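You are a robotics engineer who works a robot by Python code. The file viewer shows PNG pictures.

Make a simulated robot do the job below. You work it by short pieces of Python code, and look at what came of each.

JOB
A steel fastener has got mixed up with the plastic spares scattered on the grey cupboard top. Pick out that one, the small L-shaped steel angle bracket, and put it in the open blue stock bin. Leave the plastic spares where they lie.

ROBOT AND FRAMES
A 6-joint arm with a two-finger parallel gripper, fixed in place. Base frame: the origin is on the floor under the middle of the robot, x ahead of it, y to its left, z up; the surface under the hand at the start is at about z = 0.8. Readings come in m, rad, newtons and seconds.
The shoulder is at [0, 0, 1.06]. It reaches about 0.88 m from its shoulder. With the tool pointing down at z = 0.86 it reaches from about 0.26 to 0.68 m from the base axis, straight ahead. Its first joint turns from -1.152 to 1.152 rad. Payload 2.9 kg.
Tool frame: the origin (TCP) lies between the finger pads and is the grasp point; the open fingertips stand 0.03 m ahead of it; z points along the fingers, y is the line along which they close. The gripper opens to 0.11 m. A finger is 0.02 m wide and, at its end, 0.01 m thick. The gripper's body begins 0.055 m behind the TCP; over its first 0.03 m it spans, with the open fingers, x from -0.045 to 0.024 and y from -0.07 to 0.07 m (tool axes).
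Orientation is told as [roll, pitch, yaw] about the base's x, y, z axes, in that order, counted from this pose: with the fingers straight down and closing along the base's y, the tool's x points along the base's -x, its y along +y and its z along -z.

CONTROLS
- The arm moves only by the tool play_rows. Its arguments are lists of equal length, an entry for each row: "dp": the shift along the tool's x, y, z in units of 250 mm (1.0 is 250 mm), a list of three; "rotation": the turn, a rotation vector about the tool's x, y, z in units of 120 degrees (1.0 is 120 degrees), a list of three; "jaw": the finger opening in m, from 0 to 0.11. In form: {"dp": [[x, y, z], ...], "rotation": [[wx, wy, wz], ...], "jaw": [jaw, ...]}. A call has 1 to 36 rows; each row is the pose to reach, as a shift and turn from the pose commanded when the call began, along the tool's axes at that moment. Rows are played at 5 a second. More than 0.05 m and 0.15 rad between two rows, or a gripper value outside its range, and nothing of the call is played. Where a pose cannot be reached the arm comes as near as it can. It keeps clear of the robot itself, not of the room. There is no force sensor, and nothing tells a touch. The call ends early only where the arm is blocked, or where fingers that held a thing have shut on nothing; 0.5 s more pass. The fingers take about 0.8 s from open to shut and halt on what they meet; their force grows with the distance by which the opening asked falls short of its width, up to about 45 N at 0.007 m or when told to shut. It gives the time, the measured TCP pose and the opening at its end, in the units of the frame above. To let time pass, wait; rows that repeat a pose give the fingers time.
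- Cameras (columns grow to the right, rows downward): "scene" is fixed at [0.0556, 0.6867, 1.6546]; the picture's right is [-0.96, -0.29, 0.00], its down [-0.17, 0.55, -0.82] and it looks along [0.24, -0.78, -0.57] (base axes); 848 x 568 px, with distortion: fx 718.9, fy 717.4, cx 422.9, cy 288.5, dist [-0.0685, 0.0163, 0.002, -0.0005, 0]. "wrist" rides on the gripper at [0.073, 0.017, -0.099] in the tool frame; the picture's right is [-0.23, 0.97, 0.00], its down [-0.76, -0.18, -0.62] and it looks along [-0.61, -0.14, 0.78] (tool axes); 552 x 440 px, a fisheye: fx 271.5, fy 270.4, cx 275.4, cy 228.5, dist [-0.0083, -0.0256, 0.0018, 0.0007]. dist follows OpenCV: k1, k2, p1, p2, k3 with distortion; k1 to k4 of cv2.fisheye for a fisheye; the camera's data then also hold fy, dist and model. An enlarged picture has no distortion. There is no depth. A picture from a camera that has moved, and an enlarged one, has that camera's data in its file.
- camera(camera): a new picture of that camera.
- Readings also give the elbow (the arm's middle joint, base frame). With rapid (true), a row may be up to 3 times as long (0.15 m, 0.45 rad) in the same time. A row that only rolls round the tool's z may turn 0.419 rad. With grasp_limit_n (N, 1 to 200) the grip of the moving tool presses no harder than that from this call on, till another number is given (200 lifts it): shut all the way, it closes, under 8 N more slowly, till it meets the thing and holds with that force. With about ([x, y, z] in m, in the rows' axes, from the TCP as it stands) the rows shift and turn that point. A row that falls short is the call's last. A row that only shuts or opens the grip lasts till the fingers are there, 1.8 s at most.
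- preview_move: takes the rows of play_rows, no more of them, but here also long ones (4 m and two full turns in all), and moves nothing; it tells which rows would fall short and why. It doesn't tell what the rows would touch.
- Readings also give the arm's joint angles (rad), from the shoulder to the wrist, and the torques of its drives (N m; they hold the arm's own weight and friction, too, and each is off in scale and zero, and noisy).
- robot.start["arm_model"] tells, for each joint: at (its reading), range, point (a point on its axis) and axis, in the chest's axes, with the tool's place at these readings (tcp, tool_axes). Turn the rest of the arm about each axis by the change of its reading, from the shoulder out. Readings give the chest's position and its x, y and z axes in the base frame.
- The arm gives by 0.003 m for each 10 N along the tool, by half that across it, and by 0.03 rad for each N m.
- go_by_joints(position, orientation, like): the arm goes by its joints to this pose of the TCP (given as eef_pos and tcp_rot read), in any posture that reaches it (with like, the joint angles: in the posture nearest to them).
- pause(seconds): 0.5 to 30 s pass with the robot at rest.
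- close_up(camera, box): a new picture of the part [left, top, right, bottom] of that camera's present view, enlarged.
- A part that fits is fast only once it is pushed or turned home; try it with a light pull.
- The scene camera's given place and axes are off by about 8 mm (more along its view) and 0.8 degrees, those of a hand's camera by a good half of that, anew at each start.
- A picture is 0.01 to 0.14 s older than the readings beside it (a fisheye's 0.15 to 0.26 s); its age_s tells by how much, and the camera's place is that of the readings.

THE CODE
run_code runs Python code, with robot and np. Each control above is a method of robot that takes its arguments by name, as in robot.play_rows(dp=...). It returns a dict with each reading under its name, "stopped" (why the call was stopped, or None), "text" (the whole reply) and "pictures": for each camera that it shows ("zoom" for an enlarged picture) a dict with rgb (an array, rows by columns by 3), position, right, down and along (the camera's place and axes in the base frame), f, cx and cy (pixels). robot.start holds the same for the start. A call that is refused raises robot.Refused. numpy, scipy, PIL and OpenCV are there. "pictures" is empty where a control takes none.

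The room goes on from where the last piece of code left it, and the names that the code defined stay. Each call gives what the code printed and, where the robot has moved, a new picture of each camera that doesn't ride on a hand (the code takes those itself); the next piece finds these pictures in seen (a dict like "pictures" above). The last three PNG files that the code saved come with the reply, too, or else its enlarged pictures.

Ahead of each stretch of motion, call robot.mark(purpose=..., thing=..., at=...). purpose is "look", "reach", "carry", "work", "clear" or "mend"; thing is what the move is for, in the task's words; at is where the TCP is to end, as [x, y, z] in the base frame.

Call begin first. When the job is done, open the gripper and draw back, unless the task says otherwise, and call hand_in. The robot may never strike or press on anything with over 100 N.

Request:
begin()

```text
The code runs in /workdir/runs/start0.
time_s: 0.0
eef_pos: [0.3245, -0.3061, 1.1543]
tcp_rot: [0.0, 0.0, 0.0]
gripper_width: 0.11
joint angles: [0.756, 0.293, 0.0, 1.524, 0.0, 1.325, -0.756]
joint torques: [-0.82, -7.86, 0.25, -7.54, -0.16, -0.02, 0.11]
elbow: [0.0974, -0.0932, 1.4015]
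chest position: [-0.0004, -0.0005, 1.0601]
chest axes: [[1.0, 0.0, 0.0], [0.0, 1.0, 0.0], [0.0, 0.0, 1.0]]
at 0 s; pictures: scene
```

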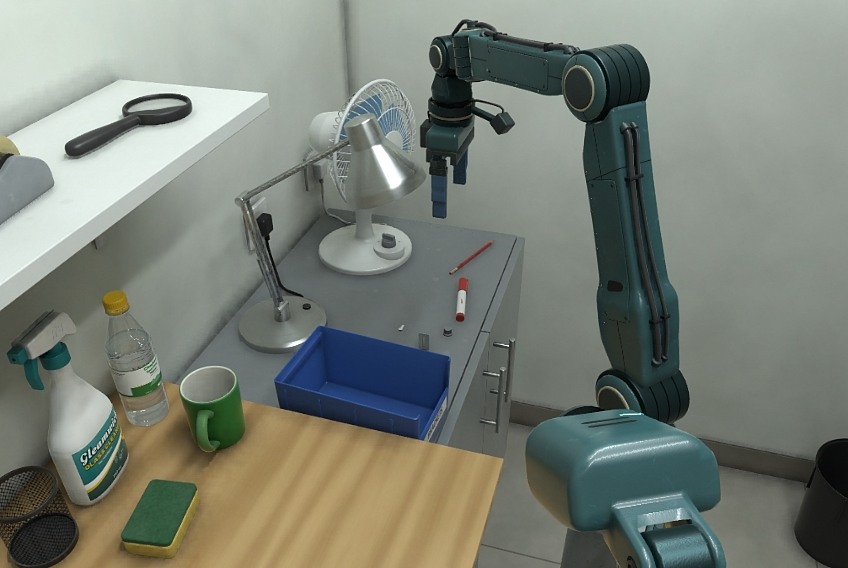

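```python
from PIL import Image
print(robot.start.keys())
print({k:v for k,v in robot.start.items() if k not in ('pictures','text')})
r=robot.close_up(camera='scene',box=[370,290,490,370])
Image.fromarray(r['pictures']['zoom']['rgb']).save('z1.png')
print(r['text'])
print({k:v for k,v in r['pictures']['zoom'].items() if k!='rgb'})
r2=robot.close_up(camera='scene',box=[220,190,560,450])
Image.fromarray(r2['pictures']['zoom']['rgb']).save('z2.png')
w=robot.camera(camera='wrist')
Image.fromarray(w['pictures']['wrist']['rgb']).save('w0.png')
print({k:v for k,v in w['pictures']['wrist'].items() if k!='rgb'})
```

```text
dict_keys(['stopped', 'text', 'time_s', 'eef_pos', 'tcp_rot', 'gripper_width', 'joint angles', 'joint torques', 'elbow', 'chest position', 'chest axes', 'pictures', 'arm_model'])
{'stopped': None, 'time_s': 0.0, 'eef_pos': [0.3245, -0.3061, 1.1543], 'tcp_rot': [0.0, 0.0, 0.0], 'gripper_width': 0.11, 'joint angles': [0.756, 0.293, 0.0, 1.524, 0.0, 1.325, -0.756], 'joint torques': [-0.82, -7.86, 0.25, -7.54, -0.16, -0.02, 0.11], 'elbow': [0.0974, -0.0932, 1.4015], 'chest position': [-0.0004, -0.0005, 1.0601], 'chest axes': [[1.0, 0.0, 0.0], [0.0, 1.0, 0.0], [0.0, 0.0, 1.0]], 'arm_model': {'at': [0.75643, 0.29409, 0.0, 1.52332, 0.0, 1.32436, -0.75643], 'range': [[-1.11701, 1.11701], [-1.46608, 2.05949], [0.0, 0.0], [0.03491, 2.56563], [-1.46608, 1.46608], [-2.00713, 2.00713], [-3.00197, 3.00197]], 'point': [[0.0, 0.0, -0.119], [0.0, 0.0, 0.0], [0.0232, -0.0219, 0.1054], [0.0977, -0.0921, 0.343], [0.2807, -0.2649, 0.3096], [0.3234, -0.3052, 0.2948], [0.3234, -0.3052, 0.2288]], 'axis': [[0.0, 0.0, -1.0], [0.6863, 0.7273, 0.0], [0.0, 0.0, 0.0], [0.6863, 0.7273, 0.0], [-0.1776, 0.1676, -0.9697], [0.6863, 0.7273, 0.0], [-0.0002, 0.0002, -1.0]], 'slides': [False, False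, False, False, False, False, False], 'tcp': [0.3234, -0.3052, 0.0938], 'tool_axes': [[-1.0, 0.0, 0.0002], [0.0, 1.0, 0.0002], [-0.0002, 0.0002, -1.0]]}}
7.06 times; it has an f, cx and cy of its own
{'position': array([0.0556, 0.6867, 1.6546]), 'right': array([-0.9566, -0.2912,  0.    ]), 'down': array([-0.1671,  0.5489, -0.819 ]), 'along': array([ 0.2385, -0.7835, -0.5738]), 'f': 5075.6, 'cx': 373.5, 'cy': -8.1, 'age_s': 0.029}
{'position': array([ 0.2492, -0.2888,  1.2513]), 'right': array([2.270e-01, 9.738e-01, 1.000e-04]), 'down': array([ 0.7628, -0.1779,  0.6216]), 'along': array([ 0.6055, -0.1411, -0.7833]), 'f': 271.5, 'cx': 275.4, 'cy': 228.5, 'fy': 270.4, 'dist': array([-0.0083, -0.0256,  0.0018,  0.0007]), 'model': 'fisheye', 'age_s': 0.208}
at 0 s; pictures: z1.png, z2.png, w0.png
```

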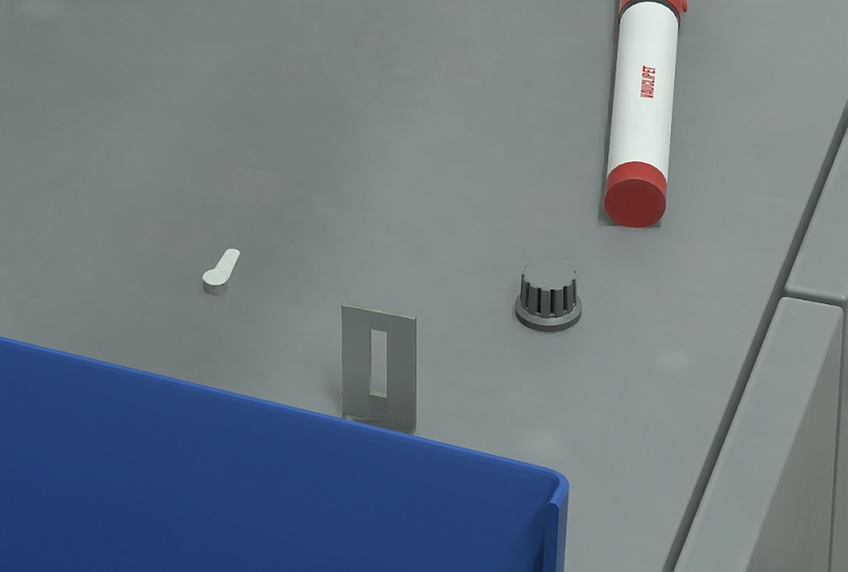

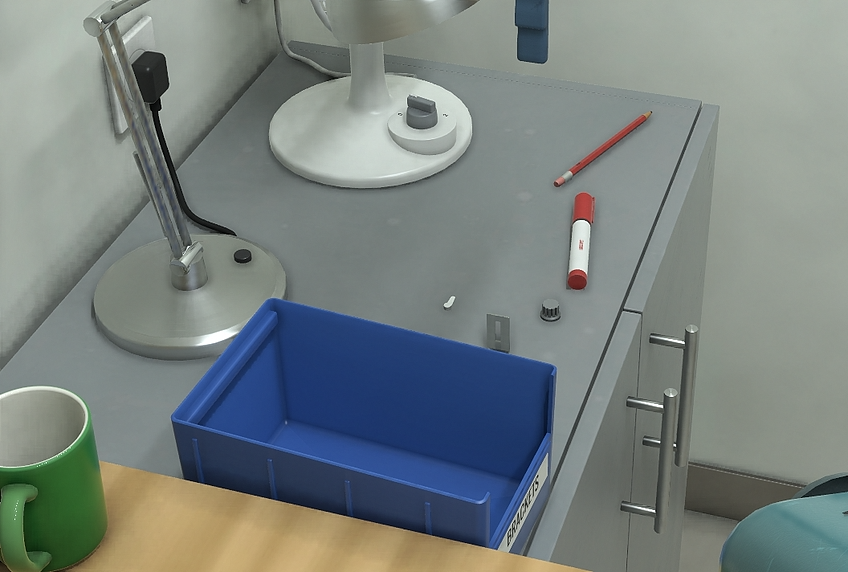

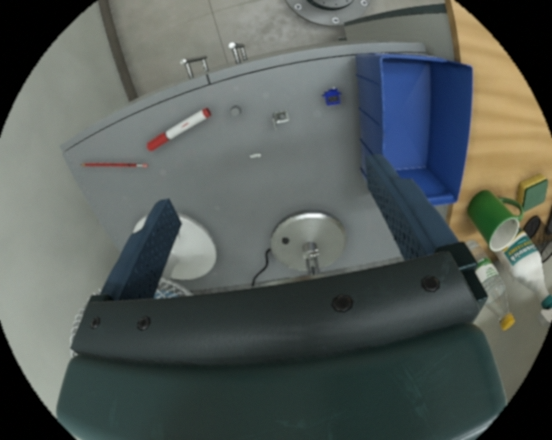

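```python
S1=r['pictures']['zoom']; S2=r2['pictures']['zoom']; W0=w['pictures']['wrist']
a=robot.close_up(camera='wrist',box=[210,70,360,180])
W1=a['pictures']['zoom']
Image.fromarray(W1['rgb']).save('z1.png')
print({k:v for k,v in W1.items() if k!='rgb'},W1['rgb'].shape)
a=robot.close_up(camera='wrist',box=[255,97,305,137])
W2=a['pictures']['zoom']
Image.fromarray(W2['rgb']).save('z2.png')
print({k:v for k,v in W2.items() if k!='rgb'})
a=robot.close_up(camera='scene',box=[400,325,448,357])
S3=a['pictures']['zoom']
Image.fromarray(S3['rgb']).save('z3.png')
print({k:v for k,v in S3.items() if k!='rgb'})
```

```text
{'position': array([ 0.2492, -0.2888,  1.2513]), 'right': array([2.270e-01, 9.738e-01, 1.000e-04]), 'down': array([ 0.7628, -0.1779,  0.6216]), 'along': array([ 0.6055, -0.1411, -0.7833]), 'f': 845.0, 'cx': 238.1, 'cy': 647.7, 'age_s': 0.208} (552, 552, 3)
{'position': array([ 0.2492, -0.2888,  1.2513]), 'right': array([2.270e-01, 9.738e-01, 1.000e-04]), 'down': array([ 0.7628, -0.1779,  0.6216]), 'along': array([ 0.6055, -0.1411, -0.7833]), 'f': 2059.2, 'cx': 237.5, 'cy': 1187.6, 'age_s': 0.208}
{'position': array([0.0556, 0.6867, 1.6546]), 'right': array([-0.9566, -0.2912,  0.    ]), 'down': array([-0.1671,  0.5489, -0.819 ]), 'along': array([ 0.2385, -0.7835, -0.5738]), 'f': 10928.0, 'cx': 407.2, 'cy': -514.0, 'age_s': 0.029}
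at 0 s; pictures: z1.png, z2.png, z3.png
```

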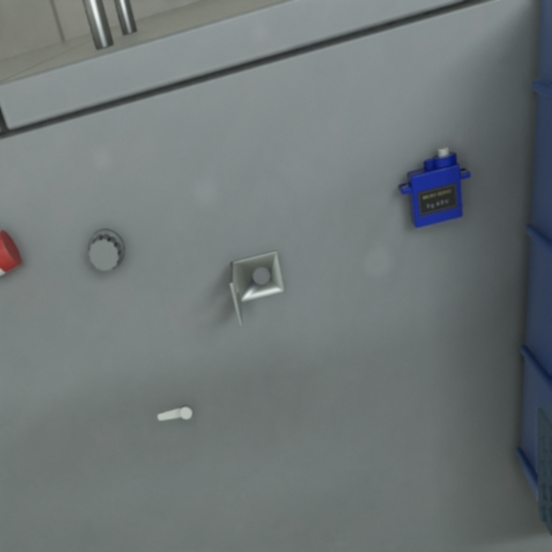

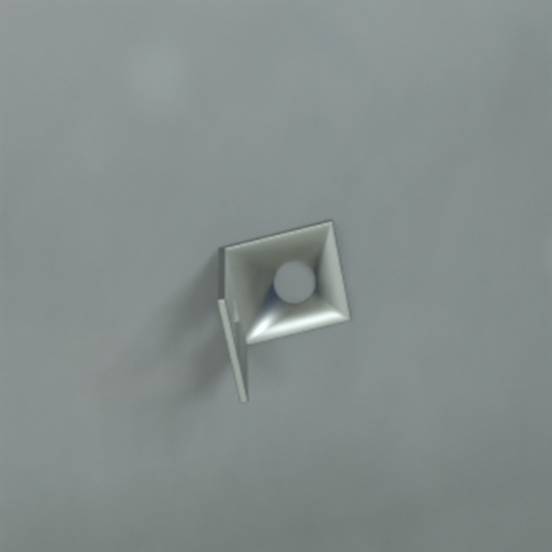

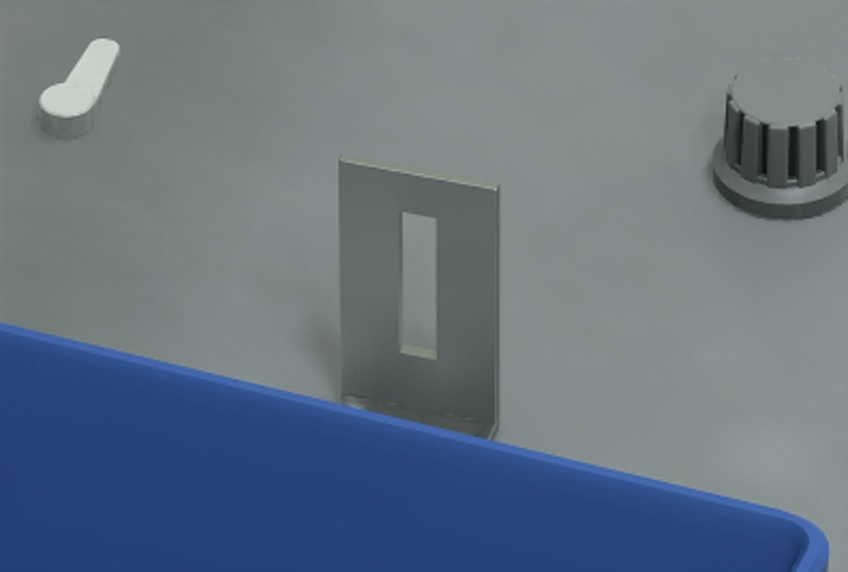

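```python
import cv2
def ray(P,u,v):
    if 'dist' in P and P.get('dist') is not None:
        K=np.array([[P['f'],0,P['cx']],[0,P.get('fy',P['f']),P['cy']],[0,0,1.]])
        pt=np.array([[[u,v]]],float)
        if P.get('model')=='fisheye': x,y=cv2.fisheye.undistortPoints(pt,K,np.array(P['dist'],float))[0,0]
        else: x,y=cv2.undistortPoints(pt,K,np.array(P['dist'],float))[0,0]
    else:
        x=(u-P['cx'])/P['f']; y=(v-P['cy'])/P['f']
    d=x*np.array(P['right'])+y*np.array(P['down'])+np.array(P['along'])
    return np.array(P['position']),d/np.linalg.norm(d)
def tri(*obs):
    A=np.zeros((3,3));b=np.zeros(3);rs=[]
    for P,u,v in obs:
        o,d=ray(P,u,v);M=np.eye(3)-np.outer(d,d);A+=M;b+=M@o;rs.append((o,M))
    p=np.linalg.solve(A,b)
    return p.round(4),[round(float(np.linalg.norm(M@(p-o))),4) for o,M in rs]
def onz(P,u,v,z):
    o,d=ray(P,u,v);return (o+d*(z-o[2])/d[2]).round(4)
print('top +x',tri((S3,341,157),(W2,245,401)))
print('top -x',tri((S3,499,185),(W2,222,301)))
print('bot -x',tri((S3,498,428),(W2,220,248)))
print('knob',tri((S3,785,91),(W1,104,253)))
print('horn',tri((S3,66,100),(W1,186,413)))
print('marker',tri((S1,635,202),(W0,209,112)))
for z in (0.79,0.8,0.81):
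    print(z,[onz(W2,*p,z+.002) for p in [(224,248),(331,221),(350,319),(247,343)]], onz(W1,435,195,z+.012))
S0=robot.start['pictures']['scene']
a=robot.close_up(camera='wrist',box=[330,30,500,230])
W3=a['pictures']['zoom']
Image.fromarray(W3['rgb']).save('z1.png')
a=robot.close_up(camera='scene',box=[260,305,470,455])
S4=a['pictures']['zoom']
Image.fromarray(S4['rgb']).save('z2.png')
a=robot.close_up(camera='scene',box=[290,70,530,240])
S5=a['pictures']['zoom']
Image.fromarray(S5['rgb']).save('z3.png')
```

```text
top +x (array([ 0.3764, -0.3186,  0.8174]), [0.0064, 0.0064])
top -x (array([ 0.3563, -0.3189,  0.8172]), [0.0064, 0.0064])
bot -x (array([ 0.3563, -0.3195,  0.7777]), [0.0062, 0.0062])
knob (array([ 0.3355, -0.3807,  0.7891]), [0.0054, 0.0054])
horn (array([ 0.4279, -0.363 ,  0.7821]), [0.0071, 0.0071])
marker (array([ 0.3237, -0.4281,  0.7815]), [0.0061, 0.0061])
0.79 [array([ 0.3594, -0.3173,  0.792 ]), array([ 0.3593, -0.2945,  0.792 ]), array([ 0.3793, -0.2944,  0.792 ]), array([ 0.3791, -0.317 ,  0.792 ])] [ 0.3497 -0.2159  0.802 ]
0.8 [array([ 0.357 , -0.3167,  0.802 ]), array([ 0.3569, -0.2944,  0.802 ]), array([ 0.3765, -0.2943,  0.802 ]), array([ 0.3763, -0.3163,  0.802 ])] [ 0.3475 -0.2175  0.812 ]
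0.81 [array([ 0.3546, -0.3161,  0.812 ]), array([ 0.3545, -0.2943,  0.812 ]), array([ 0.3736, -0.2942,  0.812 ]), array([ 0.3735, -0.3157,  0.812 ])] [ 0.3452 -0.2191  0.822 ]
at 0 s; pictures: z1.png, z2.png, z3.png
```

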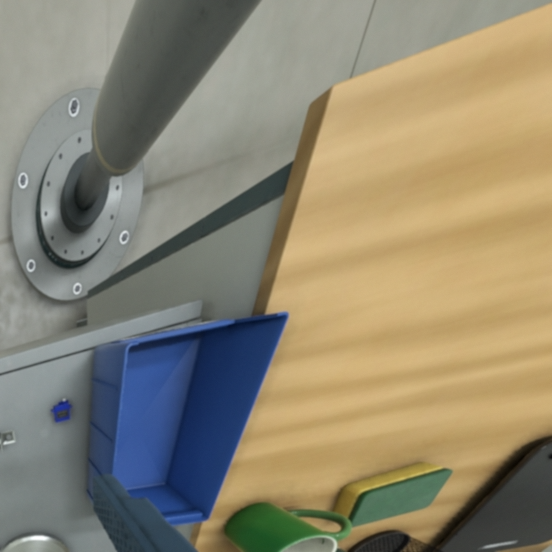

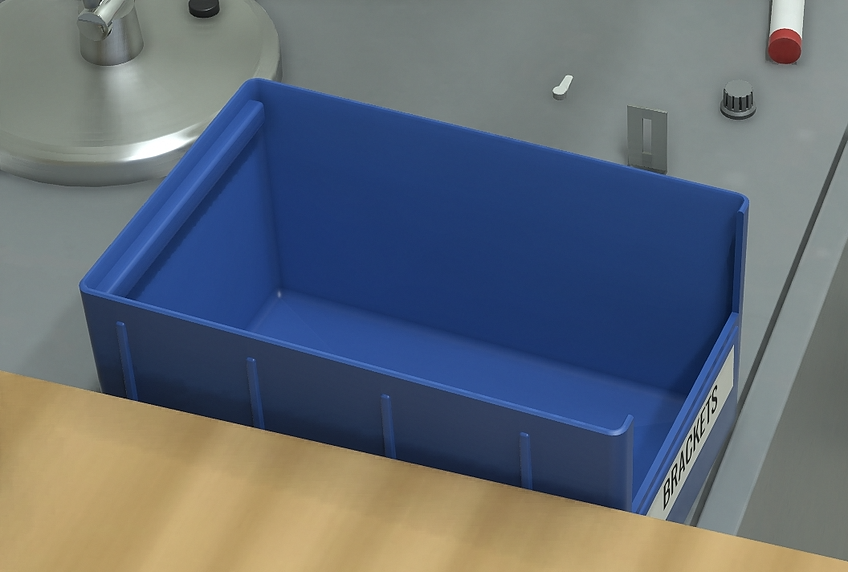

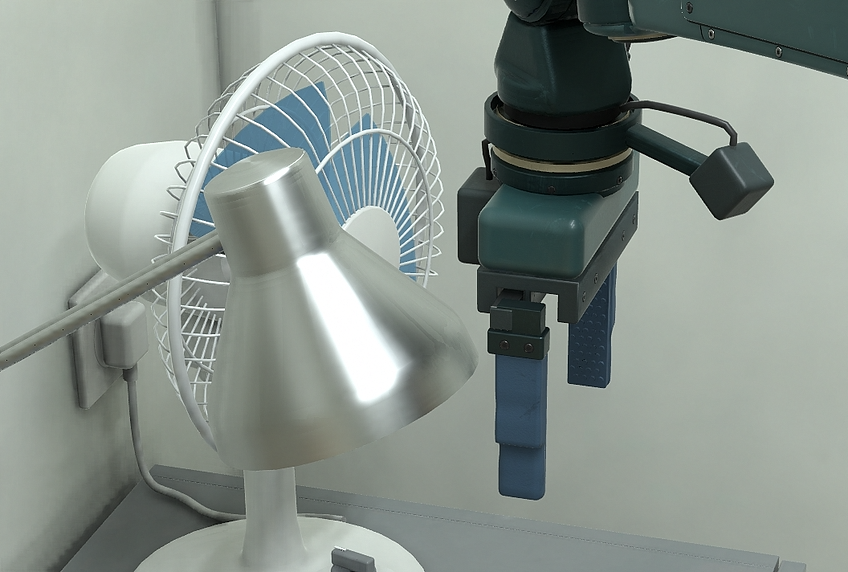

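```python
print({k:v for k,v in S0.items() if k!='rgb'})
def proj(P,p):
    q=np.array(p,float)-P['position']; c=np.array([q@P['right'],q@P['down'],q@P['along']])
    if P.get('dist') is not None:
        K=np.array([[P['f'],0,P['cx']],[0,P.get('fy',P['f']),P['cy']],[0,0,1.]])
        if P.get('model')=='fisheye': return cv2.fisheye.projectPoints(c.reshape(1,1,3),np.zeros(3),np.zeros(3),K,np.array(P['dist'],float))[0].ravel().round(1)
        return cv2.projectPoints(c.reshape(1,1,3),np.zeros(3),np.zeros(3),K,np.array(P['dist'],float))[0].ravel().round(1)
    return np.array([P['cx']+P['f']*c[0]/c[2],P['cy']+P['f']*c[1]/c[2]]).round(1)
p0=np.array(robot.start['eef_pos'])
for s in (1,-1):
    for dx in (0.01,-0.01):
        for dy in (0.055,0.065):
            print(s,dx,dy,proj(S5,p0+[dx,s*dy,-0.03]),proj(W0,p0+[dx,s*dy,-0.03]))
print('lamp button',tri((S2,242,254),(W0,286,241)))
print('lamp pivot',tri((S2,188,258),(W0,311,254)))
print('bin corners',tri((S4,748,198),(W3,128,342)),tri((S4,627,434),(W3,287,313)),tri((S4,81,287),(W3,206,519)))
for z in (1.0,1.05,1.1,1.15,1.2,1.25):
    print(z,'elbow',onz(S0,243,200,z),'head top',onz(S5,255,172,z),'rim',onz(S5,476,360,z), 'rimc',onz(S5,345,395,z))
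a=robot.close_up(camera='wrist',box=[250,195,370,300])
W4=a['pictures']['zoom']
Image.fromarray(W4['rgb']).save('z1.png')
a=robot.close_up(camera='scene',box=[180,90,480,370])
S6=a['pictures']['zoom']
Image.fromarray(S6['rgb']).save('z2.png')
Image.fromarray(W0['rgb']).resize((1104,880),Image.LANCZOS).save('z3.png')
```

```text
{'position': array([0.0556, 0.6867, 1.6546]), 'right': array([-0.9566, -0.2912,  0.    ]), 'down': array([-0.1671,  0.5489, -0.819 ]), 'along': array([ 0.2385, -0.7835, -0.5738]), 'f': 718.9, 'cx': 422.9, 'cy': 288.5, 'fy': 717.4, 'dist': array([-0.0685,  0.0163,  0.002 , -0.0005,  0.    ]), 'model': 'radial', 'age_s': 0.029}
1 0.01 0.055 [480.5 459.1] [374.3 192.3]
1 0.01 0.065 [474.3 469. ] [390.4 189.6]
1 -0.01 0.055 [522.  465.1] [373.  160.9]
1 -0.01 0.065 [516.  475.1] [390.2 158.3]
-1 0.01 0.055 [543.5 358.3] [192.3 226.9]
-1 0.01 0.065 [548.8 349.8] [178.5 229.7]
-1 -0.01 0.055 [582.2 363.5] [179.1 200.4]
-1 -0.01 0.065 [587.3 354.9] [164.8 204.1]
lamp button (array([ 0.6208, -0.3523,  0.8081]), [0.0076, 0.0076])
lamp pivot (array([ 0.6484, -0.3042,  0.8321]), [0.0077, 0.0077])
bin corners (array([ 0.2719, -0.1612,  0.9093]), [0.0037, 0.0037]) (array([ 0.2816, -0.0136,  0.9117]), [0.006, 0.006]) (array([ 0.5167, -0.0311,  0.9116]), [0.0058, 0.0058])
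1.0 elbow [ 0.7488 -0.3927  1.    ] head top [ 0.6795 -0.8373  1.    ] rim [ 0.4391 -0.5921  1.    ] rimc [ 0.5008 -0.524   1.    ]
1.05 elbow [ 0.6959 -0.3102  1.05  ] head top [ 0.6319 -0.7209  1.05  ] rim [ 0.4098 -0.4945  1.05  ] rimc [ 0.4668 -0.4315  1.05  ]
1.1 elbow [ 0.6429 -0.2278  1.1   ] head top [ 0.5842 -0.6045  1.1   ] rim [ 0.3805 -0.3968  1.1   ] rimc [ 0.4328 -0.3391  1.1   ]
1.15 elbow [ 0.59   -0.1453  1.15  ] head top [ 0.5365 -0.4881  1.15  ] rim [ 0.3512 -0.2991  1.15  ] rimc [ 0.3988 -0.2466  1.15  ]
1.2 elbow [ 0.537  -0.0629  1.2   ] head top [ 0.4889 -0.3717  1.2   ] rim [ 0.3219 -0.2014  1.2   ] rimc [ 0.3648 -0.1541  1.2   ]
1.25 elbow [0.4841 0.0195 1.25  ] head top [ 0.4412 -0.2553  1.25  ] rim [ 0.2926 -0.1037  1.25  ] rimc [ 0.3308 -0.0616  1.25  ]
at 0 s; pictures: z1.png, z2.png, z3.png
```

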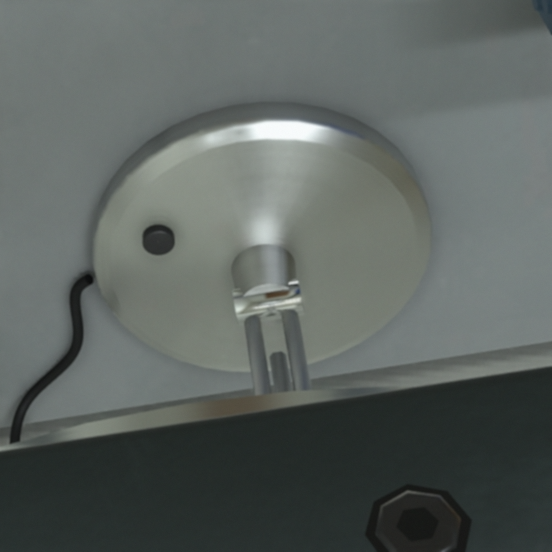

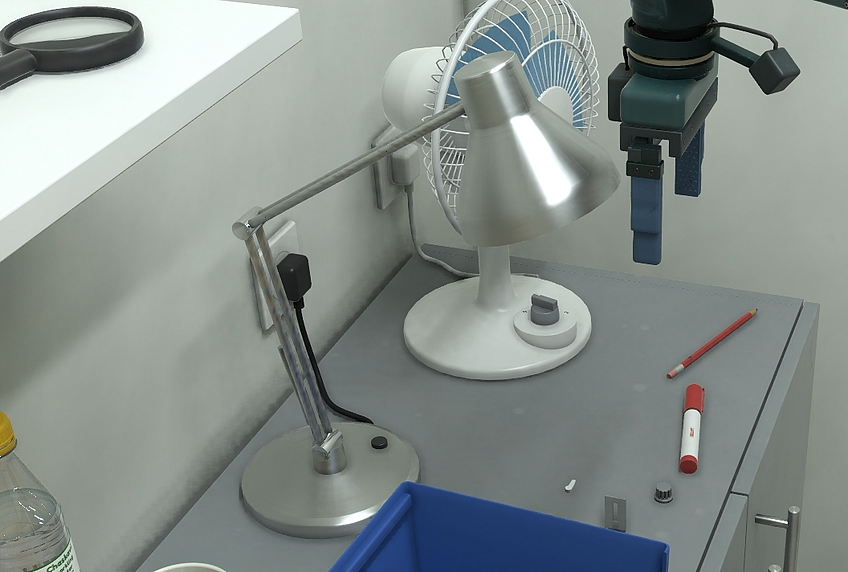

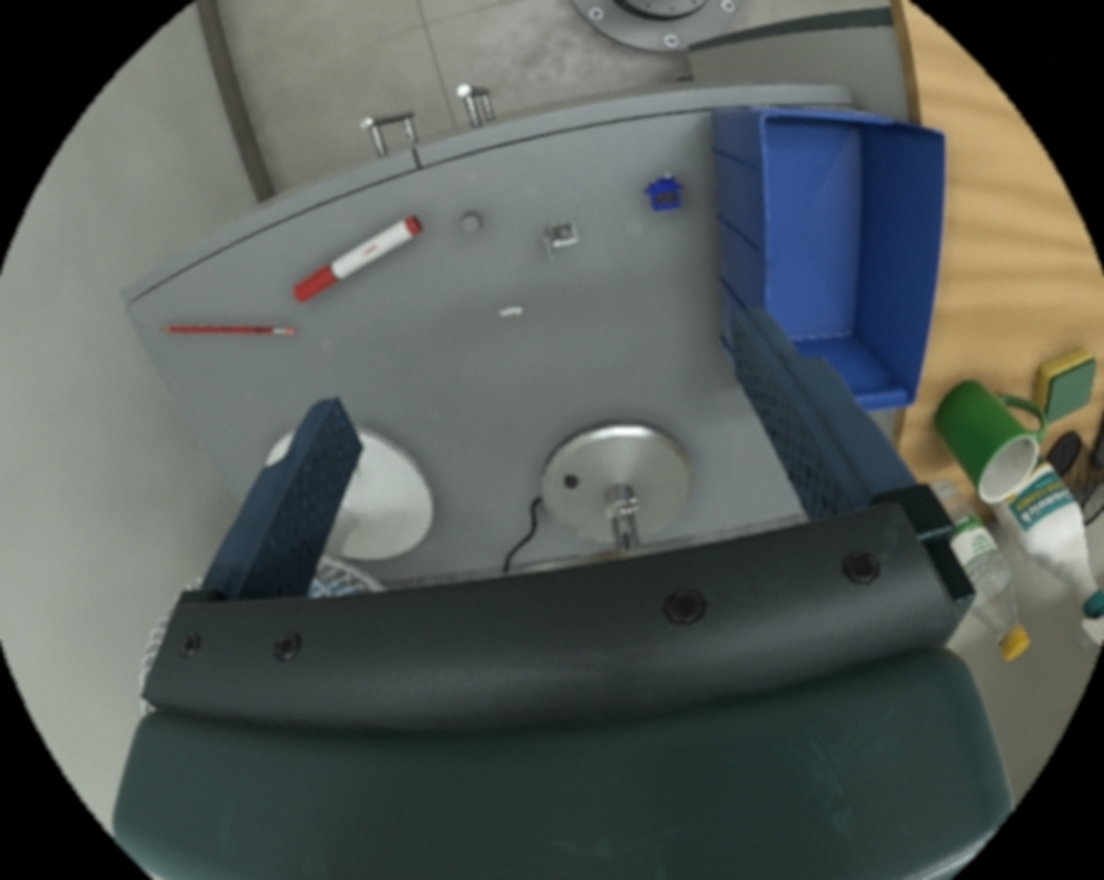

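```python
def zoom(cam,box,name=None):
    P=robot.close_up(camera=cam,box=box)['pictures']['zoom']
    if name: Image.fromarray(P['rgb']).save(name)
    return P
S7=zoom('scene',[390,145,510,225],'z1.png')
W5=zoom('wrist',[180,230,420,330],'z2.png')
S8=zoom('scene',[400,5,680,195],'z3.png')
```

```text
at 0 s; pictures: z1.png, z2.png, z3.png
```

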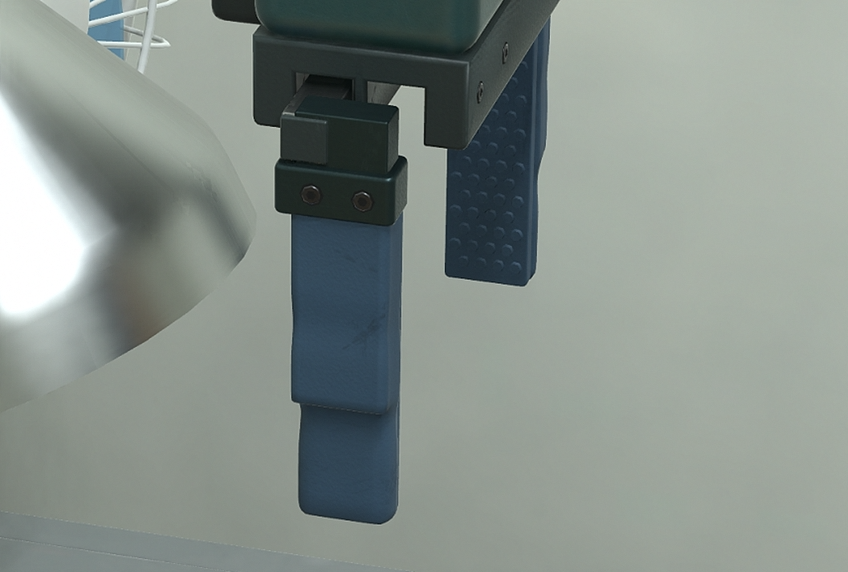

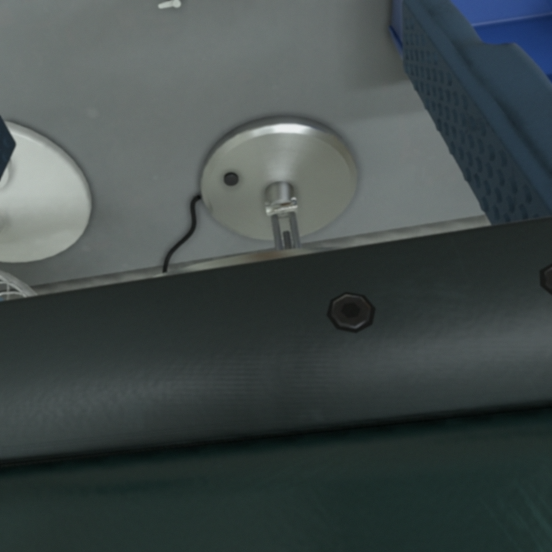

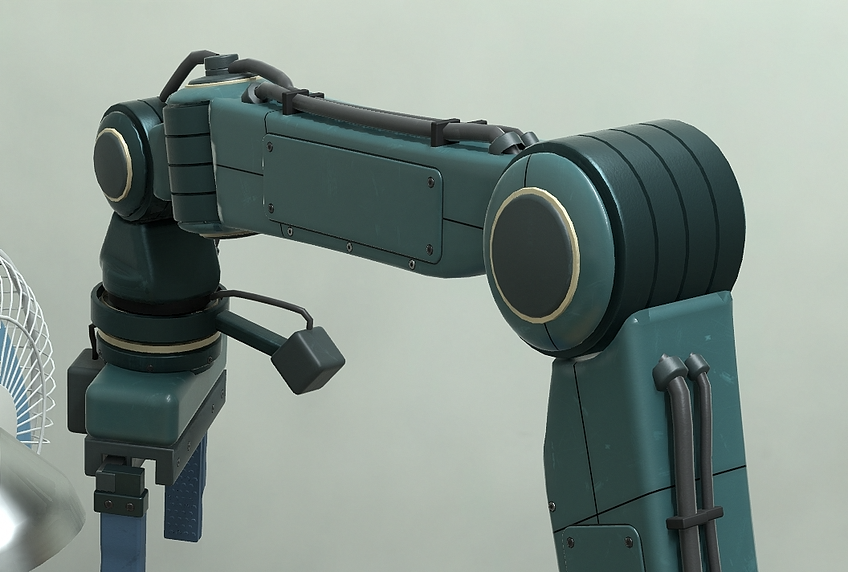

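```python
W6=zoom('wrist',[140,185,200,245],'z1.png')
W7=zoom('wrist',[345,140,405,200],'z2.png')
S9=zoom('scene',[305,105,465,215],'z3.png')
```

```text
at 0 s; pictures: z1.png, z2.png, z3.png
```

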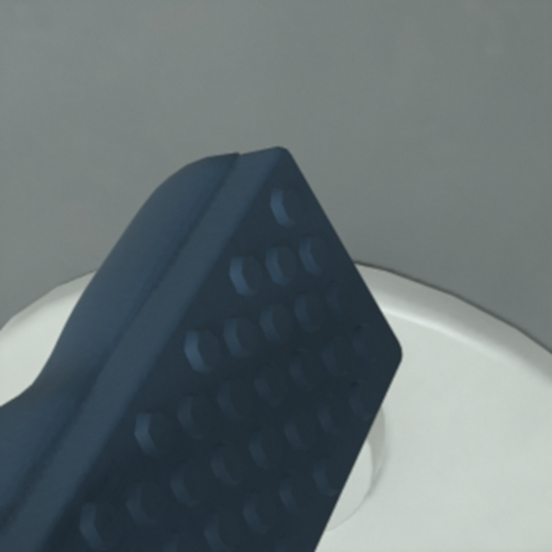

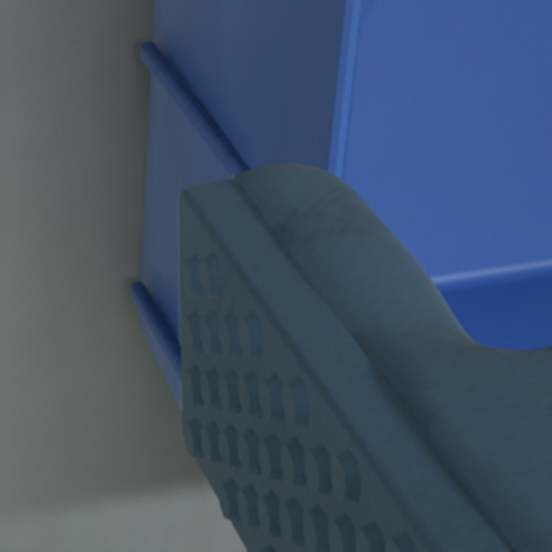

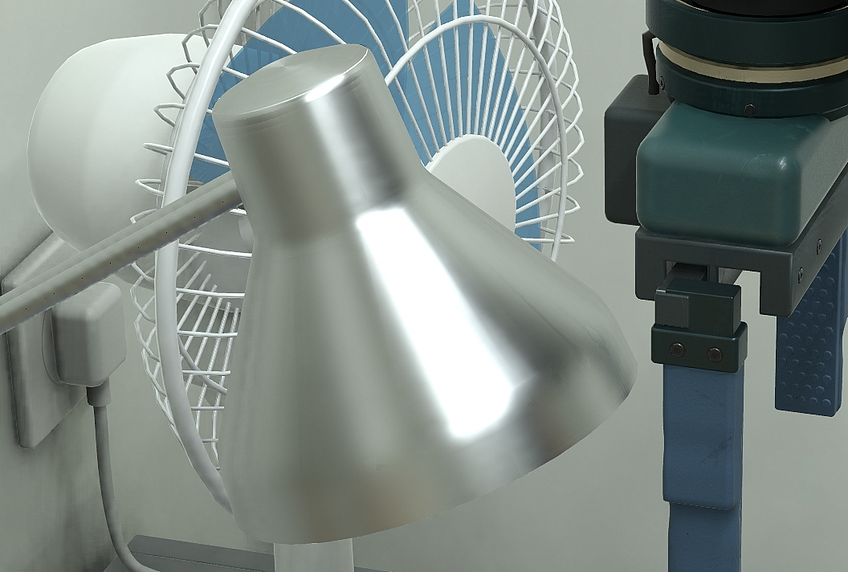

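```python
from scipy.optimize import least_squares
from scipy.spatial.transform import Rotation as Rot
def corr(P,x):
    A=np.array([P['right'],P['down'],P['along']]).T
    A2=A@Rot.from_rotvec(x[3:6]).as_matrix()
    Q=dict(P);Q['position']=np.array(P['position'])+A@x[:3];Q['right'],Q['down'],Q['along']=A2.T
    return Q
def angres(P,u,v,p):
    o,d=ray(P,u,v);q=p-o;q/=np.linalg.norm(q)
    e1=np.cross(d,P['down']);e1/=np.linalg.norm(e1);e2=np.cross(d,e1)
    return np.array([q@e1,q@e2])
known=[('w',W6,287,146,p0+[-.01,-.055,-.03],.003),('w',W6,404,353,p0+[.01,-.055,-.03],.003),
('w',W7,181,190,p0+[-.01,.055,-.03],.003),('w',W7,184,447,p0+[.01,.055,-.03],.004),
('s',S7,445,277,p0+[.01,-.055,-.03],.0008),('s',S7,528,287,p0+[-.01,-.055,-.03],.0008),
('s',S7,298,514,p0+[.01,.064,-.03],.001),('s',S7,388,526,p0+[-.01,.064,-.03],.001)]
shared={'top+x':[('s',S3,341,157),('w',W2,245,401)],'top-x':[('s',S3,499,185),('w',W2,222,301)],'bot-x':[('s',S3,498,428),('w',W2,220,248)],
'knob':[('s',S3,785,91),('w',W1,104,253)],'horn':[('s',S3,66,100),('w',W1,186,413)],'button':[('s',S2,242,254),('w',W4,158,241)],
'bin_fr':[('s',S4,746,198),('w',W3,127,342)],'bin_fl':[('s',S4,627,434),('w',W3,287,313)],'bin_bl':[('s',S4,81,287),('w',W3,206,519)],
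'pencil':[('s',S2,652,111),('w',W0,82,164.5)],'eraser':[('s',S2,556,184),('w',W0,147,165.5)],'doorgap':[('s',S1,783,292),('w',W0,209,84)]}
names=list(shared)
def ba(known,shared):
    names=list(shared)
    x0=np.concatenate([np.zeros(12)]+[tri(*[(P,u,v) for c,P,u,v in shared[n]])[0] for n in names])
    def res(x):
        X={'s':x[:6],'w':x[6:12]}
        r=[x[:3]/[.005,.005,.008],x[3:6]/.009,x[6:9]/[.003,.003,.005],x[9:12]/.005]
        for c,P,u,v,p,s in known: r.append(angres(corr(P,X[c]),u,v,p)/s)
        for i,n in enumerate(names):
            for c,P,u,v in shared[n]: r.append(angres(corr(P,X[c]),u,v,x[12+3*i:15+3*i])/np.hypot(1.5/P['f'],.0004 if c=='s' else .001))
        return np.concatenate(r)
    s=least_squares(res,x0,loss='soft_l1',x_scale=0.01)
    C=np.linalg.inv(s.jac.T@s.jac);sd=np.sqrt(np.diag(C))
    print('cost',s.cost,'scene',s.x[:6].round(4),'wrist',s.x[6:12].round(4))
    for i,n in enumerate(names): print(n,s.x[12+3*i:15+3*i].round(4),sd[12+3*i:15+3*i].round(4))
    print(res(s.x).round(1))
    return s.x[:6],s.x[6:12],{n:s.x[12+3*i:15+3*i] for i,n in enumerate(names)}
xs,xw,pts=ba(known,shared)
def ony(P,u,v,y):
    o,d=ray(P,u,v);return (o+d*(y-o[1])/d[1]).round(4)
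print('pivot',tri((corr(S6,xs),330,441),(corr(W4,xw),268,300)))
pv=tri((corr(S6,xs),330,441),(corr(W4,xw),268,300))[0]
print('axle',onz(corr(W4,xw),235,305,pv[2]),onz(corr(W4,xw),302,294,pv[2]))
for y in (-.26,-.28,-.30,-.32,-.34,-.36):
    print(y,'elbow',ony(corr(S6,xs),250,223,y),'top',ony(corr(S9,xs),290,83,y),'rim -x',ony(corr(S9,xs),637,368,y),'rim +x',ony(corr(S9,xs),232,520,y))
    e=ony(corr(S6,xs),250,223,y)
    print('   ',[proj(corr(W4,xw),pv+(e-pv)*t) for t in (.1,.2,.3,.4)])
```

```text
cost 5.947406116586734 scene [-0.0013 -0.005   0.0027  0.0067 -0.0087 -0.0018] wrist [ 0.005   0.0011  0.0026 -0.0017  0.0006 -0.0006]
top+x [ 0.3814 -0.3128  0.8356] [0.0017 0.0015 0.0032]
top-x [ 0.3617 -0.3129  0.8359] [0.0016 0.0015 0.0031]
bot-x [ 0.3618 -0.3135  0.7973] [0.0018 0.0017 0.0036]
knob [ 0.3413 -0.3714  0.8113] [0.0017 0.0022 0.0038]
horn [ 0.4322 -0.3558  0.8007] [0.0021 0.0022 0.0039]
button [ 0.6261 -0.3486  0.8191] [0.0038 0.0024 0.0045]
bin_fr [ 0.2808 -0.1622  0.9222] [0.0016 0.002  0.0026]
bin_fl [ 0.2872 -0.0177  0.9214] [0.0019 0.0026 0.003 ]
bin_bl [ 0.5221 -0.0317  0.9207] [0.0029 0.0028 0.0033]
pencil [ 0.3305 -0.7257  0.8083] [0.0042 0.018  0.0132]
eraser [ 0.3927 -0.5742  0.7993] [0.0034 0.0087 0.0082]
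doorgap [ 0.2836 -0.4042  0.7937] [0.0018 0.004  0.0049]
[-0.3 -1.   0.3  0.7 -1.  -0.2  1.7  0.4  0.5 -0.3  0.1 -0.1  0.2  0.7
 -0.8 -0.8  0.1  0.   0.1 -0.1 -0.1  0.   0.1 -0.2 -0.3  0.4 -0.   0.2
 -0.  -0.  -0.  -0.   0.6  0.2  0.2  0.5  0.3  0.1  0.1  0.3 -0.4 -0.1
 -0.2 -0.6 -0.  -0.  -0.  -0.1 -0.5 -0.6 -0.  -0.4 -0.3 -0.1 -0.1 -1.2
  0.2  0.1 -0.1  1.2 -0.1 -0.1 -0.  -0.6  0.2  0.   0.3  0.3 -0.1 -0.
 -0.1 -0.2  0.   0.   0.   0. ]
pivot (array([ 0.6521, -0.3012,  0.8461]), [0.0011, 0.0011])
axle [ 0.6504 -0.3169  0.8461] [ 0.6504 -0.2848  0.8461]
-0.26 elbow [ 0.6744 -0.26    1.0964] top [ 0.4546 -0.26    1.2588] rim -x [ 0.3498 -0.26    1.1833] rim +x [ 0.4826 -0.26    1.1125]
    [array([283.2, 342.2]), array([299.5, 385.1]), array([317. , 431.1]), array([335.9, 480.7])]
-0.28 elbow [ 0.6875 -0.28    1.0845] top [ 0.463  -0.28    1.2504] rim -x [ 0.356  -0.28    1.1733] rim +x [ 0.4916 -0.28    1.101 ]
    [array([279., 343.]), array([290.7, 386.3]), array([303.2, 432.4]), array([316.5, 481.7])]
-0.3 elbow [ 0.7006 -0.3     1.0725] top [ 0.4714 -0.3     1.2419] rim -x [ 0.3622 -0.3     1.1632] rim +x [ 0.5006 -0.3     1.0894]
    [array([274.9, 343.7]), array([282.1, 387.4]), array([289.7, 433.7]), array([297.7, 482.7])]
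-0.32 elbow [ 0.7137 -0.32    1.0606] top [ 0.4799 -0.32    1.2335] rim -x [ 0.3684 -0.32    1.1532] rim +x [ 0.5097 -0.32    1.0779]
    [array([270.7, 344.4]), array([273.5, 388.6]), array([276.5, 434.9]), array([279.6, 483.6])]
-0.34 elbow [ 0.7267 -0.34    1.0487] top [ 0.4883 -0.34    1.225 ] rim -x [ 0.3746 -0.34    1.1431] rim +x [ 0.5187 -0.34    1.0663]
    [array([266.6, 345.1]), array([265.1, 389.7]), array([263.6, 436.1]), array([262. , 484.5])]
-0.36 elbow [ 0.7398 -0.36    1.0368] top [ 0.4967 -0.36    1.2165] rim -x [ 0.3808 -0.36    1.133 ] rim +x [ 0.5277 -0.36    1.0547]
    [array([262.5, 345.9]), array([256.9, 390.9]), array([251. , 437.3]), array([244.9, 485.4])]
at 0 s; pictures: none, as the robot has not moved
```

```python
AM=robot.start['arm_model'];CH=np.array(robot.start['chest position'])
q0=np.array(AM['at']);PT=np.array(AM['point']);AX=np.array(AM['axis'])
R0=np.diag([-1.,1,-1])
def fk(q):
    R=np.eye(3);t=np.zeros(3);P=[]
    for i in range(7):
        P.append(R@PT[i]+t+CH)
        if np.linalg.norm(AX[i])>0:
            Ri=Rot.from_rotvec(AX[i]/np.linalg.norm(AX[i])*(q[i]-q0[i])).as_matrix()
            t=R@(PT[i]-Ri@PT[i])+t;R=R@Ri
    return R@np.array(AM['tcp'])+t+CH,R@R0,np.array(P)
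def ik(p,R,qi):
    idx=[0,1,3,4,5,6]
    def f(x):
        q=qi.copy();q[idx]=x;a,b,_=fk(q)
        return np.concatenate([a-p,.3*Rot.from_matrix(b@R.T).as_rotvec()])
    s=least_squares(f,qi[idx]);q=qi.copy();q[idx]=s.x;return q
def Rrpy(rpy): return Rot.from_euler('xyz',rpy).as_matrix()@R0
# shade point cloud
def shade(y):
    a=ony(corr(S9,xs),637,368,y);b=ony(corr(S9,xs),232,520,y);top=ony(corr(S9,xs),290,83,y)
    c=(a+b)/2;ax=top-c;L=np.linalg.norm(ax);ax/=L;e1=np.array([0,1.,0]);e2=np.cross(e1,ax)
    out=[]
    for h in np.linspace(-.015,L,20):
        r=np.interp(h,[-.015,0.012,L-.05,L],[.082,.08,.032,.031])
        out+=[c+ax*h+r*(np.cos(t)*e1+np.sin(t)*e2) for t in np.linspace(0,2*np.pi,48,endpoint=False)]
    return np.array(out)
SH=shade(-.308)
im=S9['rgb'].copy()
for p in SH: cv2.circle(im,tuple(int(v) for v in proj(corr(S9,xs),p)),1,(255,0,0),-1)
Image.fromarray(im).save('z1.png')
SHall=np.vstack([shade(y) for y in (-.29,-.308,-.325)])
def segd(X,a,b):
    t=np.clip((X-a)@(b-a)/((b-a)@(b-a)),0,1);return np.linalg.norm(X-a-t[:,None]*(b-a),axis=1).min()
def boxd(X,p,R,lo,hi):
    L=(X-p)@R;return np.linalg.norm(np.maximum(0,np.maximum(lo-L,L-hi)),axis=1).min()
def clear(q,X=SHall):
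    p,R,P=fk(q)
    return dict(fore=round(segd(X,P[3],P[4])-.055,3),wrist=round(segd(X,P[5],p-R[:,2]*.11)-.045,3),body=round(boxd(X,p,R,np.array([-.047,-.07,-.115]),np.array([.026,.07,-.055])),3),fing=round(boxd(X,p,R,np.array([-.012,-.07,-.055]),np.array([.012,.07,.03])),3))
print('start',clear(q0))
for tilt in (0,10,15,20):
    R=Rrpy([0,-np.radians(tilt),0])
    tip=np.array([.372,-.313,.818]);p=tip-R[:,2]*.03
    q=ik(p,R,q0);print(tilt,R[:,2].round(2),q.round(2),clear(q))
    for pp in ([.35,-.313,.92],[.34,-.24,1.0],[.35,-.17,1.0],[.39,-.097,1.0],[.40,-.097,.85]):
        q=ik(np.array(pp),R,q0);print('    ',pp,q.round(2),clear(q))
# body width
for u,v in ((91,296),(447,251),(71,349),(479,319)):
    o,d=ray(corr(W0,xw),u,v);print(((o+d*(p0[0]-.024-o[0])/d[0])-p0).round(4))
```

```text
start {'fore': np.float64(0.141), 'wrist': np.float64(0.054), 'body': np.float64(0.026), 'fing': np.float64(0.01)}
0 [ 0.  0. -1.] [ 0.7   0.81  0.    1.73 -0.    0.6  -0.7 ] {'fore': np.float64(-0.03), 'wrist': np.float64(0.032), 'body': np.float64(0.134), 'fing': np.float64(0.202)}
     [0.35, -0.313, 0.92] [ 0.73  0.64  0.    1.79 -0.    0.72 -0.73] {'fore': np.float64(-0.023), 'wrist': np.float64(-0.035), 'body': np.float64(0.073), 'fing': np.float64(0.141)}
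     [0.34, -0.24, 1.0] [ 0.61  0.39  0.    1.92 -0.    0.83 -0.61] {'fore': np.float64(0.05), 'wrist': np.float64(-0.027), 'body': np.float64(0.002), 'fing': np.float64(0.069)}
     [0.35, -0.17, 1.0] [ 0.45  0.33  0.    2.02 -0.    0.8  -0.45] {'fore': np.float64(0.08), 'wrist': np.float64(0.015), 'body': np.float64(0.004), 'fing': np.float64(0.069)}
     [0.39, -0.097, 1.0] [ 0.24  0.35  0.    1.97 -0.    0.82 -0.24] {'fore': np.float64(0.112), 'wrist': np.float64(0.069), 'body': np.float64(0.041), 'fing': np.float64(0.078)}
     [0.4, -0.097, 0.85] [ 0.24  0.69  0.    2.03 -0.    0.42 -0.24] {'fore': np.float64(0.069), 'wrist': np.float64(0.086), 'body': np.float64(0.148), 'fing': np.float64(0.207)}
10 [ 0.17  0.   -0.98] [ 0.77  0.77  0.    1.85 -0.13  0.39 -0.71] {'fore': np.float64(0.002), 'wrist': np.float64(0.039), 'body': np.float64(0.137), 'fing': np.float64(0.206)}
     [0.35, -0.313, 0.92] [ 0.8   0.6   0.    1.89 -0.14  0.53 -0.72] {'fore': np.float64(0.01), 'wrist': np.float64(-0.004), 'body': np.float64(0.074), 'fing': np.float64(0.143)}
     [0.34, -0.24, 1.0] [ 0.69  0.33  0.    2.02 -0.14  0.65 -0.6 ] {'fore': np.float64(0.072), 'wrist': np.float64(-0.005), 'body': np.float64(0.002), 'fing': np.float64(0.071)}
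     [0.35, -0.17, 1.0] [ 0.51  0.26  0.    2.13 -0.1   0.59 -0.45] {'fore': np.float64(0.096), 'wrist': np.float64(0.028), 'body': np.float64(0.007), 'fing': np.float64(0.072)}
     [0.39, -0.097, 1.0] [ 0.27  0.29  0.    2.09 -0.06  0.59 -0.24] {'fore': np.float64(0.121), 'wrist': np.float64(0.074), 'body': np.float64(0.041), 'fing': np.float64(0.08)}
     [0.4, -0.097, 0.85] [ 0.27  0.66  0.    2.15 -0.05  0.17 -0.25] {'fore': np.float64(0.076), 'wrist': np.float64(0.097), 'body': np.float64(0.145), 'fing': np.float64(0.209)}
15 [ 0.26  0.   -0.97] [ 0.81  0.76  0.    1.91 -0.2   0.28 -0.74] {'fore': np.float64(0.021), 'wrist': np.float64(0.051), 'body': np.float64(0.14), 'fing': np.float64(0.209)}
     [0.35, -0.313, 0.92] [ 0.84  0.58  0.    1.94 -0.21  0.44 -0.73] {'fore': np.float64(0.027), 'wrist': np.float64(0.013), 'body': np.float64(0.075), 'fing': np.float64(0.145)}
     [0.34, -0.24, 1.0] [ 0.73  0.31  0.    2.08 -0.2   0.55 -0.6 ] {'fore': np.float64(0.083), 'wrist': np.float64(0.006), 'body': np.float64(0.006), 'fing': np.float64(0.072)}
     [0.35, -0.17, 1.0] [ 0.54  0.24  0.    2.18 -0.15  0.49 -0.46] {'fore': np.float64(0.105), 'wrist': np.float64(0.036), 'body': np.float64(0.013), 'fing': np.float64(0.075)}
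     [0.39, -0.097, 1.0] [ 0.29  0.26  0.    2.15 -0.08  0.48 -0.24] {'fore': np.float64(0.127), 'wrist': np.float64(0.077), 'body': np.float64(0.042), 'fing': np.float64(0.081)}
     [0.4, -0.097, 0.85] [ 0.28  0.65  0.    2.21 -0.07  0.04 -0.27] {'fore': np.float64(0.081), 'wrist': np.float64(0.105), 'body': np.float64(0.146), 'fing': np.float64(0.21)}
20 [ 0.34  0.   -0.94] [ 0.85  0.76  0.    1.96 -0.27  0.18 -0.77] {'fore': np.float64(0.04), 'wrist': np.float64(0.067), 'body': np.float64(0.144), 'fing': np.float64(0.213)}
     [0.35, -0.313, 0.92] [ 0.88  0.58  0.    1.98 -0.28  0.34 -0.75] {'fore': np.float64(0.044), 'wrist': np.float64(0.03), 'body': np.float64(0.078), 'fing': np.float64(0.147)}
     [0.34, -0.24, 1.0] [ 0.77  0.3   0.    2.12 -0.27  0.45 -0.62] {'fore': np.float64(0.094), 'wrist': np.float64(0.017), 'body': np.float64(0.013), 'fing': np.float64(0.075)}
     [0.35, -0.17, 1.0] [ 0.58  0.22  0.    2.24 -0.2   0.38 -0.47] {'fore': np.float64(0.113), 'wrist': np.float64(0.044), 'body': np.float64(0.016), 'fing': np.float64(0.078)}
     [0.39, -0.097, 1.0] [ 0.31  0.23  0.    2.21 -0.11  0.36 -0.25] {'fore': np.float64(0.132), 'wrist': np.float64(0.081), 'body': np.float64(0.044), 'fing': np.float64(0.083)}
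     [0.4, -0.097, 0.85] [ 0.3   0.65  0.    2.26 -0.1  -0.1  -0.29] {'fore': np.float64(0.087), 'wrist': np.float64(0.114), 'body': np.float64(0.147), 'fing': np.float64(0.211)}
[-0.024  -0.0528  0.0526]
[-0.024   0.0534  0.0552]
[-0.024  -0.0514  0.0739]
[-0.024   0.0525  0.0754]
at 0 s; pictures: z1.png
```

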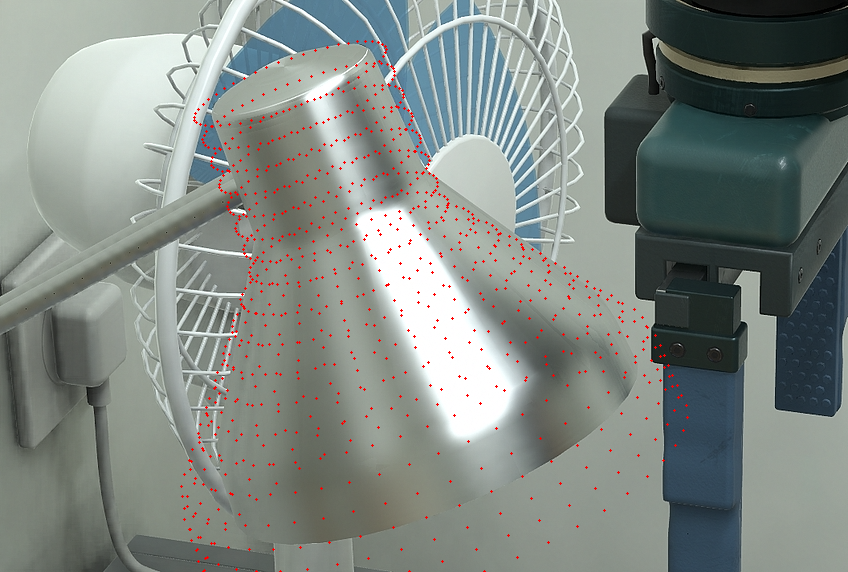

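```python
rim=[(637,372),(628,400),(585,437),(530,470),(470,498),(400,524),(340,540),(280,544),(250,538),(233,520)]
Sc=corr(S9,xs)
def shade(y,verbose=True):
    def f(x):
        c=np.array([x[0],y,x[1]]);ax=np.array([np.sin(x[2]),0,np.cos(x[2])]);r=[]
        for u,v in rim:
            o,d=ray(Sc,u,v);p=o+d*((c-o)@ax)/(d@ax);r.append(np.linalg.norm(p-c)-x[3])
        top=ony(Sc,290,83,y);r.append(np.cross(top-c,ax)[1])
        return r
    s=least_squares(f,[.435,1.13,.4,.075]);x=s.x
    c=np.array([x[0],y,x[1]]);ax=np.array([np.sin(x[2]),0,np.cos(x[2])]);L=(ony(Sc,290,83,y)-c)@ax
    if verbose: print(y,x.round(4),L,np.round(s.fun,4))
    e1=np.array([0,1.,0]);e2=np.cross(e1,ax);out=[]
    for h in np.linspace(0,L,20):
        r=np.interp(h,[0,0.018,L-.045,L],[x[3],x[3]-.005,.028,.026])
        out+=[c+ax*h+r*(np.cos(t)*e1+np.sin(t)*e2) for t in np.linspace(0,2*np.pi,48,endpoint=False)]
    return np.array(out)
SH=shade(-.308)
im=S9['rgb'].copy()
for p in SH: cv2.circle(im,tuple(int(v) for v in proj(Sc,p)),1,(255,0,0),-1)
Image.fromarray(im).save('z1.png')
SHall=np.vstack([shade(y) for y in (-.29,-.308,-.325)])
from scipy.interpolate import CubicSpline, PchipInterpolator
def path(way,n,ease=True):
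    # way: rows of x,y,z,tilt(deg),yaw(deg),jaw
    way=np.array(way,float);s=np.r_[0,np.cumsum(np.linalg.norm(np.diff(way[:,:3],axis=0),axis=1))];s/=s[-1]
    t=np.arange(1,n+1)/n
    if ease: t=.3*t+.7*(3*t**2-2*t**3)
    return PchipInterpolator(s,way)(t)
def Rof(w): return Rrpy([0,-np.radians(w[3]),np.radians(w[4])])
def rows(W,cur):
    Rc=Rof(cur);pc=np.array(cur[:3])
    return dict(dp=[((w[:3]-pc)@Rc/.25).tolist() for w in W],rotation=[(Rot.from_matrix(Rc.T@Rof(w)).as_rotvec()/np.radians(120)).tolist() for w in W],jaw=[float(np.clip(w[5],0,.11)) for w in W])
def check(W,q):
    for w in W:
        q=ik(w[:3],Rof(w),q);print(w.round(3),q.round(2),{k:float(v) for k,v in clear(q).items()})
    return q
cur=np.r_[p0,0,0,.11]
TILT=20;Rg=Rof([0,0,0,TILT,0]);tip=np.array([.372,-.313,.818]);pg=tip-Rg[:,2]*.03
pre=pg-Rg[:,2]*.07
print(pg,pre,clear(q0))
W=path([cur,[.300,-.307,1.10,4,0,.095],[.293,-.309,1.03,13,0,.07],[*(pg-Rg[:,2]*.125),19,0,.048],[*pre,TILT,0,.04]],12)
check(W,q0)
print(robot.preview_move(**rows(W,cur))['text'])
```

```text
-0.308 [0.432  1.1261 0.3619 0.0697] 0.12031829762924334 [-0.0011  0.0016  0.0008 -0.0003 -0.0012 -0.0006  0.0007  0.0002  0.0001
 -0.0003 -0.0002]
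-0.29 [0.4252 1.1357 0.3619 0.0685] 0.11811047889781931 [-0.0011  0.0015  0.0008 -0.0003 -0.0011 -0.0006  0.0007  0.0002  0.0001
 -0.0003 -0.0002]
-0.308 [0.432  1.1261 0.3619 0.0697] 0.12031829762924334 [-0.0011  0.0016  0.0008 -0.0003 -0.0012 -0.0006  0.0007  0.0002  0.0001
 -0.0003 -0.0002]
-0.325 [0.4384 1.1169 0.362  0.0709] 0.12239279399635948 [-0.0012  0.0016  0.0008 -0.0003 -0.0012 -0.0006  0.0007  0.0002  0.0001
 -0.0003 -0.0003]
[ 0.3617394  -0.313       0.84619078] [ 0.33779799 -0.313       0.91196926] {'fore': np.float64(0.141), 'wrist': np.float64(0.054), 'body': np.float64(0.026), 'fing': np.float64(0.01)}
[ 0.319 -0.306  1.146  0.447  0.     0.108] [ 0.77  0.29  0.    1.56 -0.02  1.29 -0.75] {'fore': 0.141, 'wrist': 0.049, 'body': 0.022, 'fing': 0.014}
[ 0.311 -0.306  1.131  1.394  0.     0.104] [ 0.79  0.28  0.    1.62 -0.05  1.22 -0.74] {'fore': 0.145, 'wrist': 0.042, 'body': 0.015, 'fing': 0.023}
[ 0.303 -0.307  1.112  2.96   0.     0.099] [ 0.82  0.27  0.    1.7  -0.09  1.14 -0.74] {'fore': 0.143, 'wrist': 0.035, 'body': 0.008, 'fing': 0.032}
[ 0.298 -0.307  1.088  5.312  0.     0.091] [ 0.85  0.27  0.    1.78 -0.13  1.02 -0.73] {'fore': 0.134, 'wrist': 0.03, 'body': 0.006, 'fing': 0.04}
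[ 0.295 -0.308  1.06   9.065  0.     0.081] [ 0.89  0.28  0.    1.88 -0.19  0.88 -0.74] {'fore': 0.127, 'wrist': 0.028, 'body': 0.016, 'fing': 0.055}
[ 0.293 -0.309  1.032 12.814  0.     0.071] [ 0.93  0.3   0.    1.95 -0.24  0.74 -0.75] {'fore': 0.121, 'wrist': 0.033, 'body': 0.029, 'fing': 0.076}
[ 0.299 -0.311  1.005 15.784  0.     0.061] [ 0.94  0.35  0.    2.   -0.27  0.61 -0.77] {'fore': 0.11, 'wrist': 0.039, 'body': 0.036, 'fing': 0.09}
[ 0.312 -0.313  0.98  18.157  0.     0.052] [ 0.94  0.41  0.    2.01 -0.29  0.51 -0.77] {'fore': 0.095, 'wrist': 0.04, 'body': 0.044, 'fing': 0.104}
[ 0.322 -0.313  0.956 19.22   0.     0.047] [ 0.93  0.47  0.    2.02 -0.29  0.43 -0.77] {'fore': 0.079, 'wrist': 0.041, 'body': 0.054, 'fing': 0.121}
[ 0.329 -0.313  0.937 19.727  0.     0.043] [ 0.92  0.52  0.    2.02 -0.29  0.37 -0.78] {'fore': 0.067, 'wrist': 0.042, 'body': 0.069, 'fing': 0.138}
[ 0.334 -0.313  0.921 19.957  0.     0.041] [ 0.91  0.56  0.    2.02 -0.29  0.33 -0.78] {'fore': 0.058, 'wrist': 0.043, 'body': 0.082, 'fing': 0.151}
[ 0.338 -0.313  0.912 20.     0.     0.04 ] [ 0.9   0.58  0.    2.01 -0.29  0.31 -0.78] {'fore': 0.054, 'wrist': 0.044, 'body': 0.09, 'fing': 0.158}
every row is in reach
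at 0 s; pictures: scene, z1.png
```

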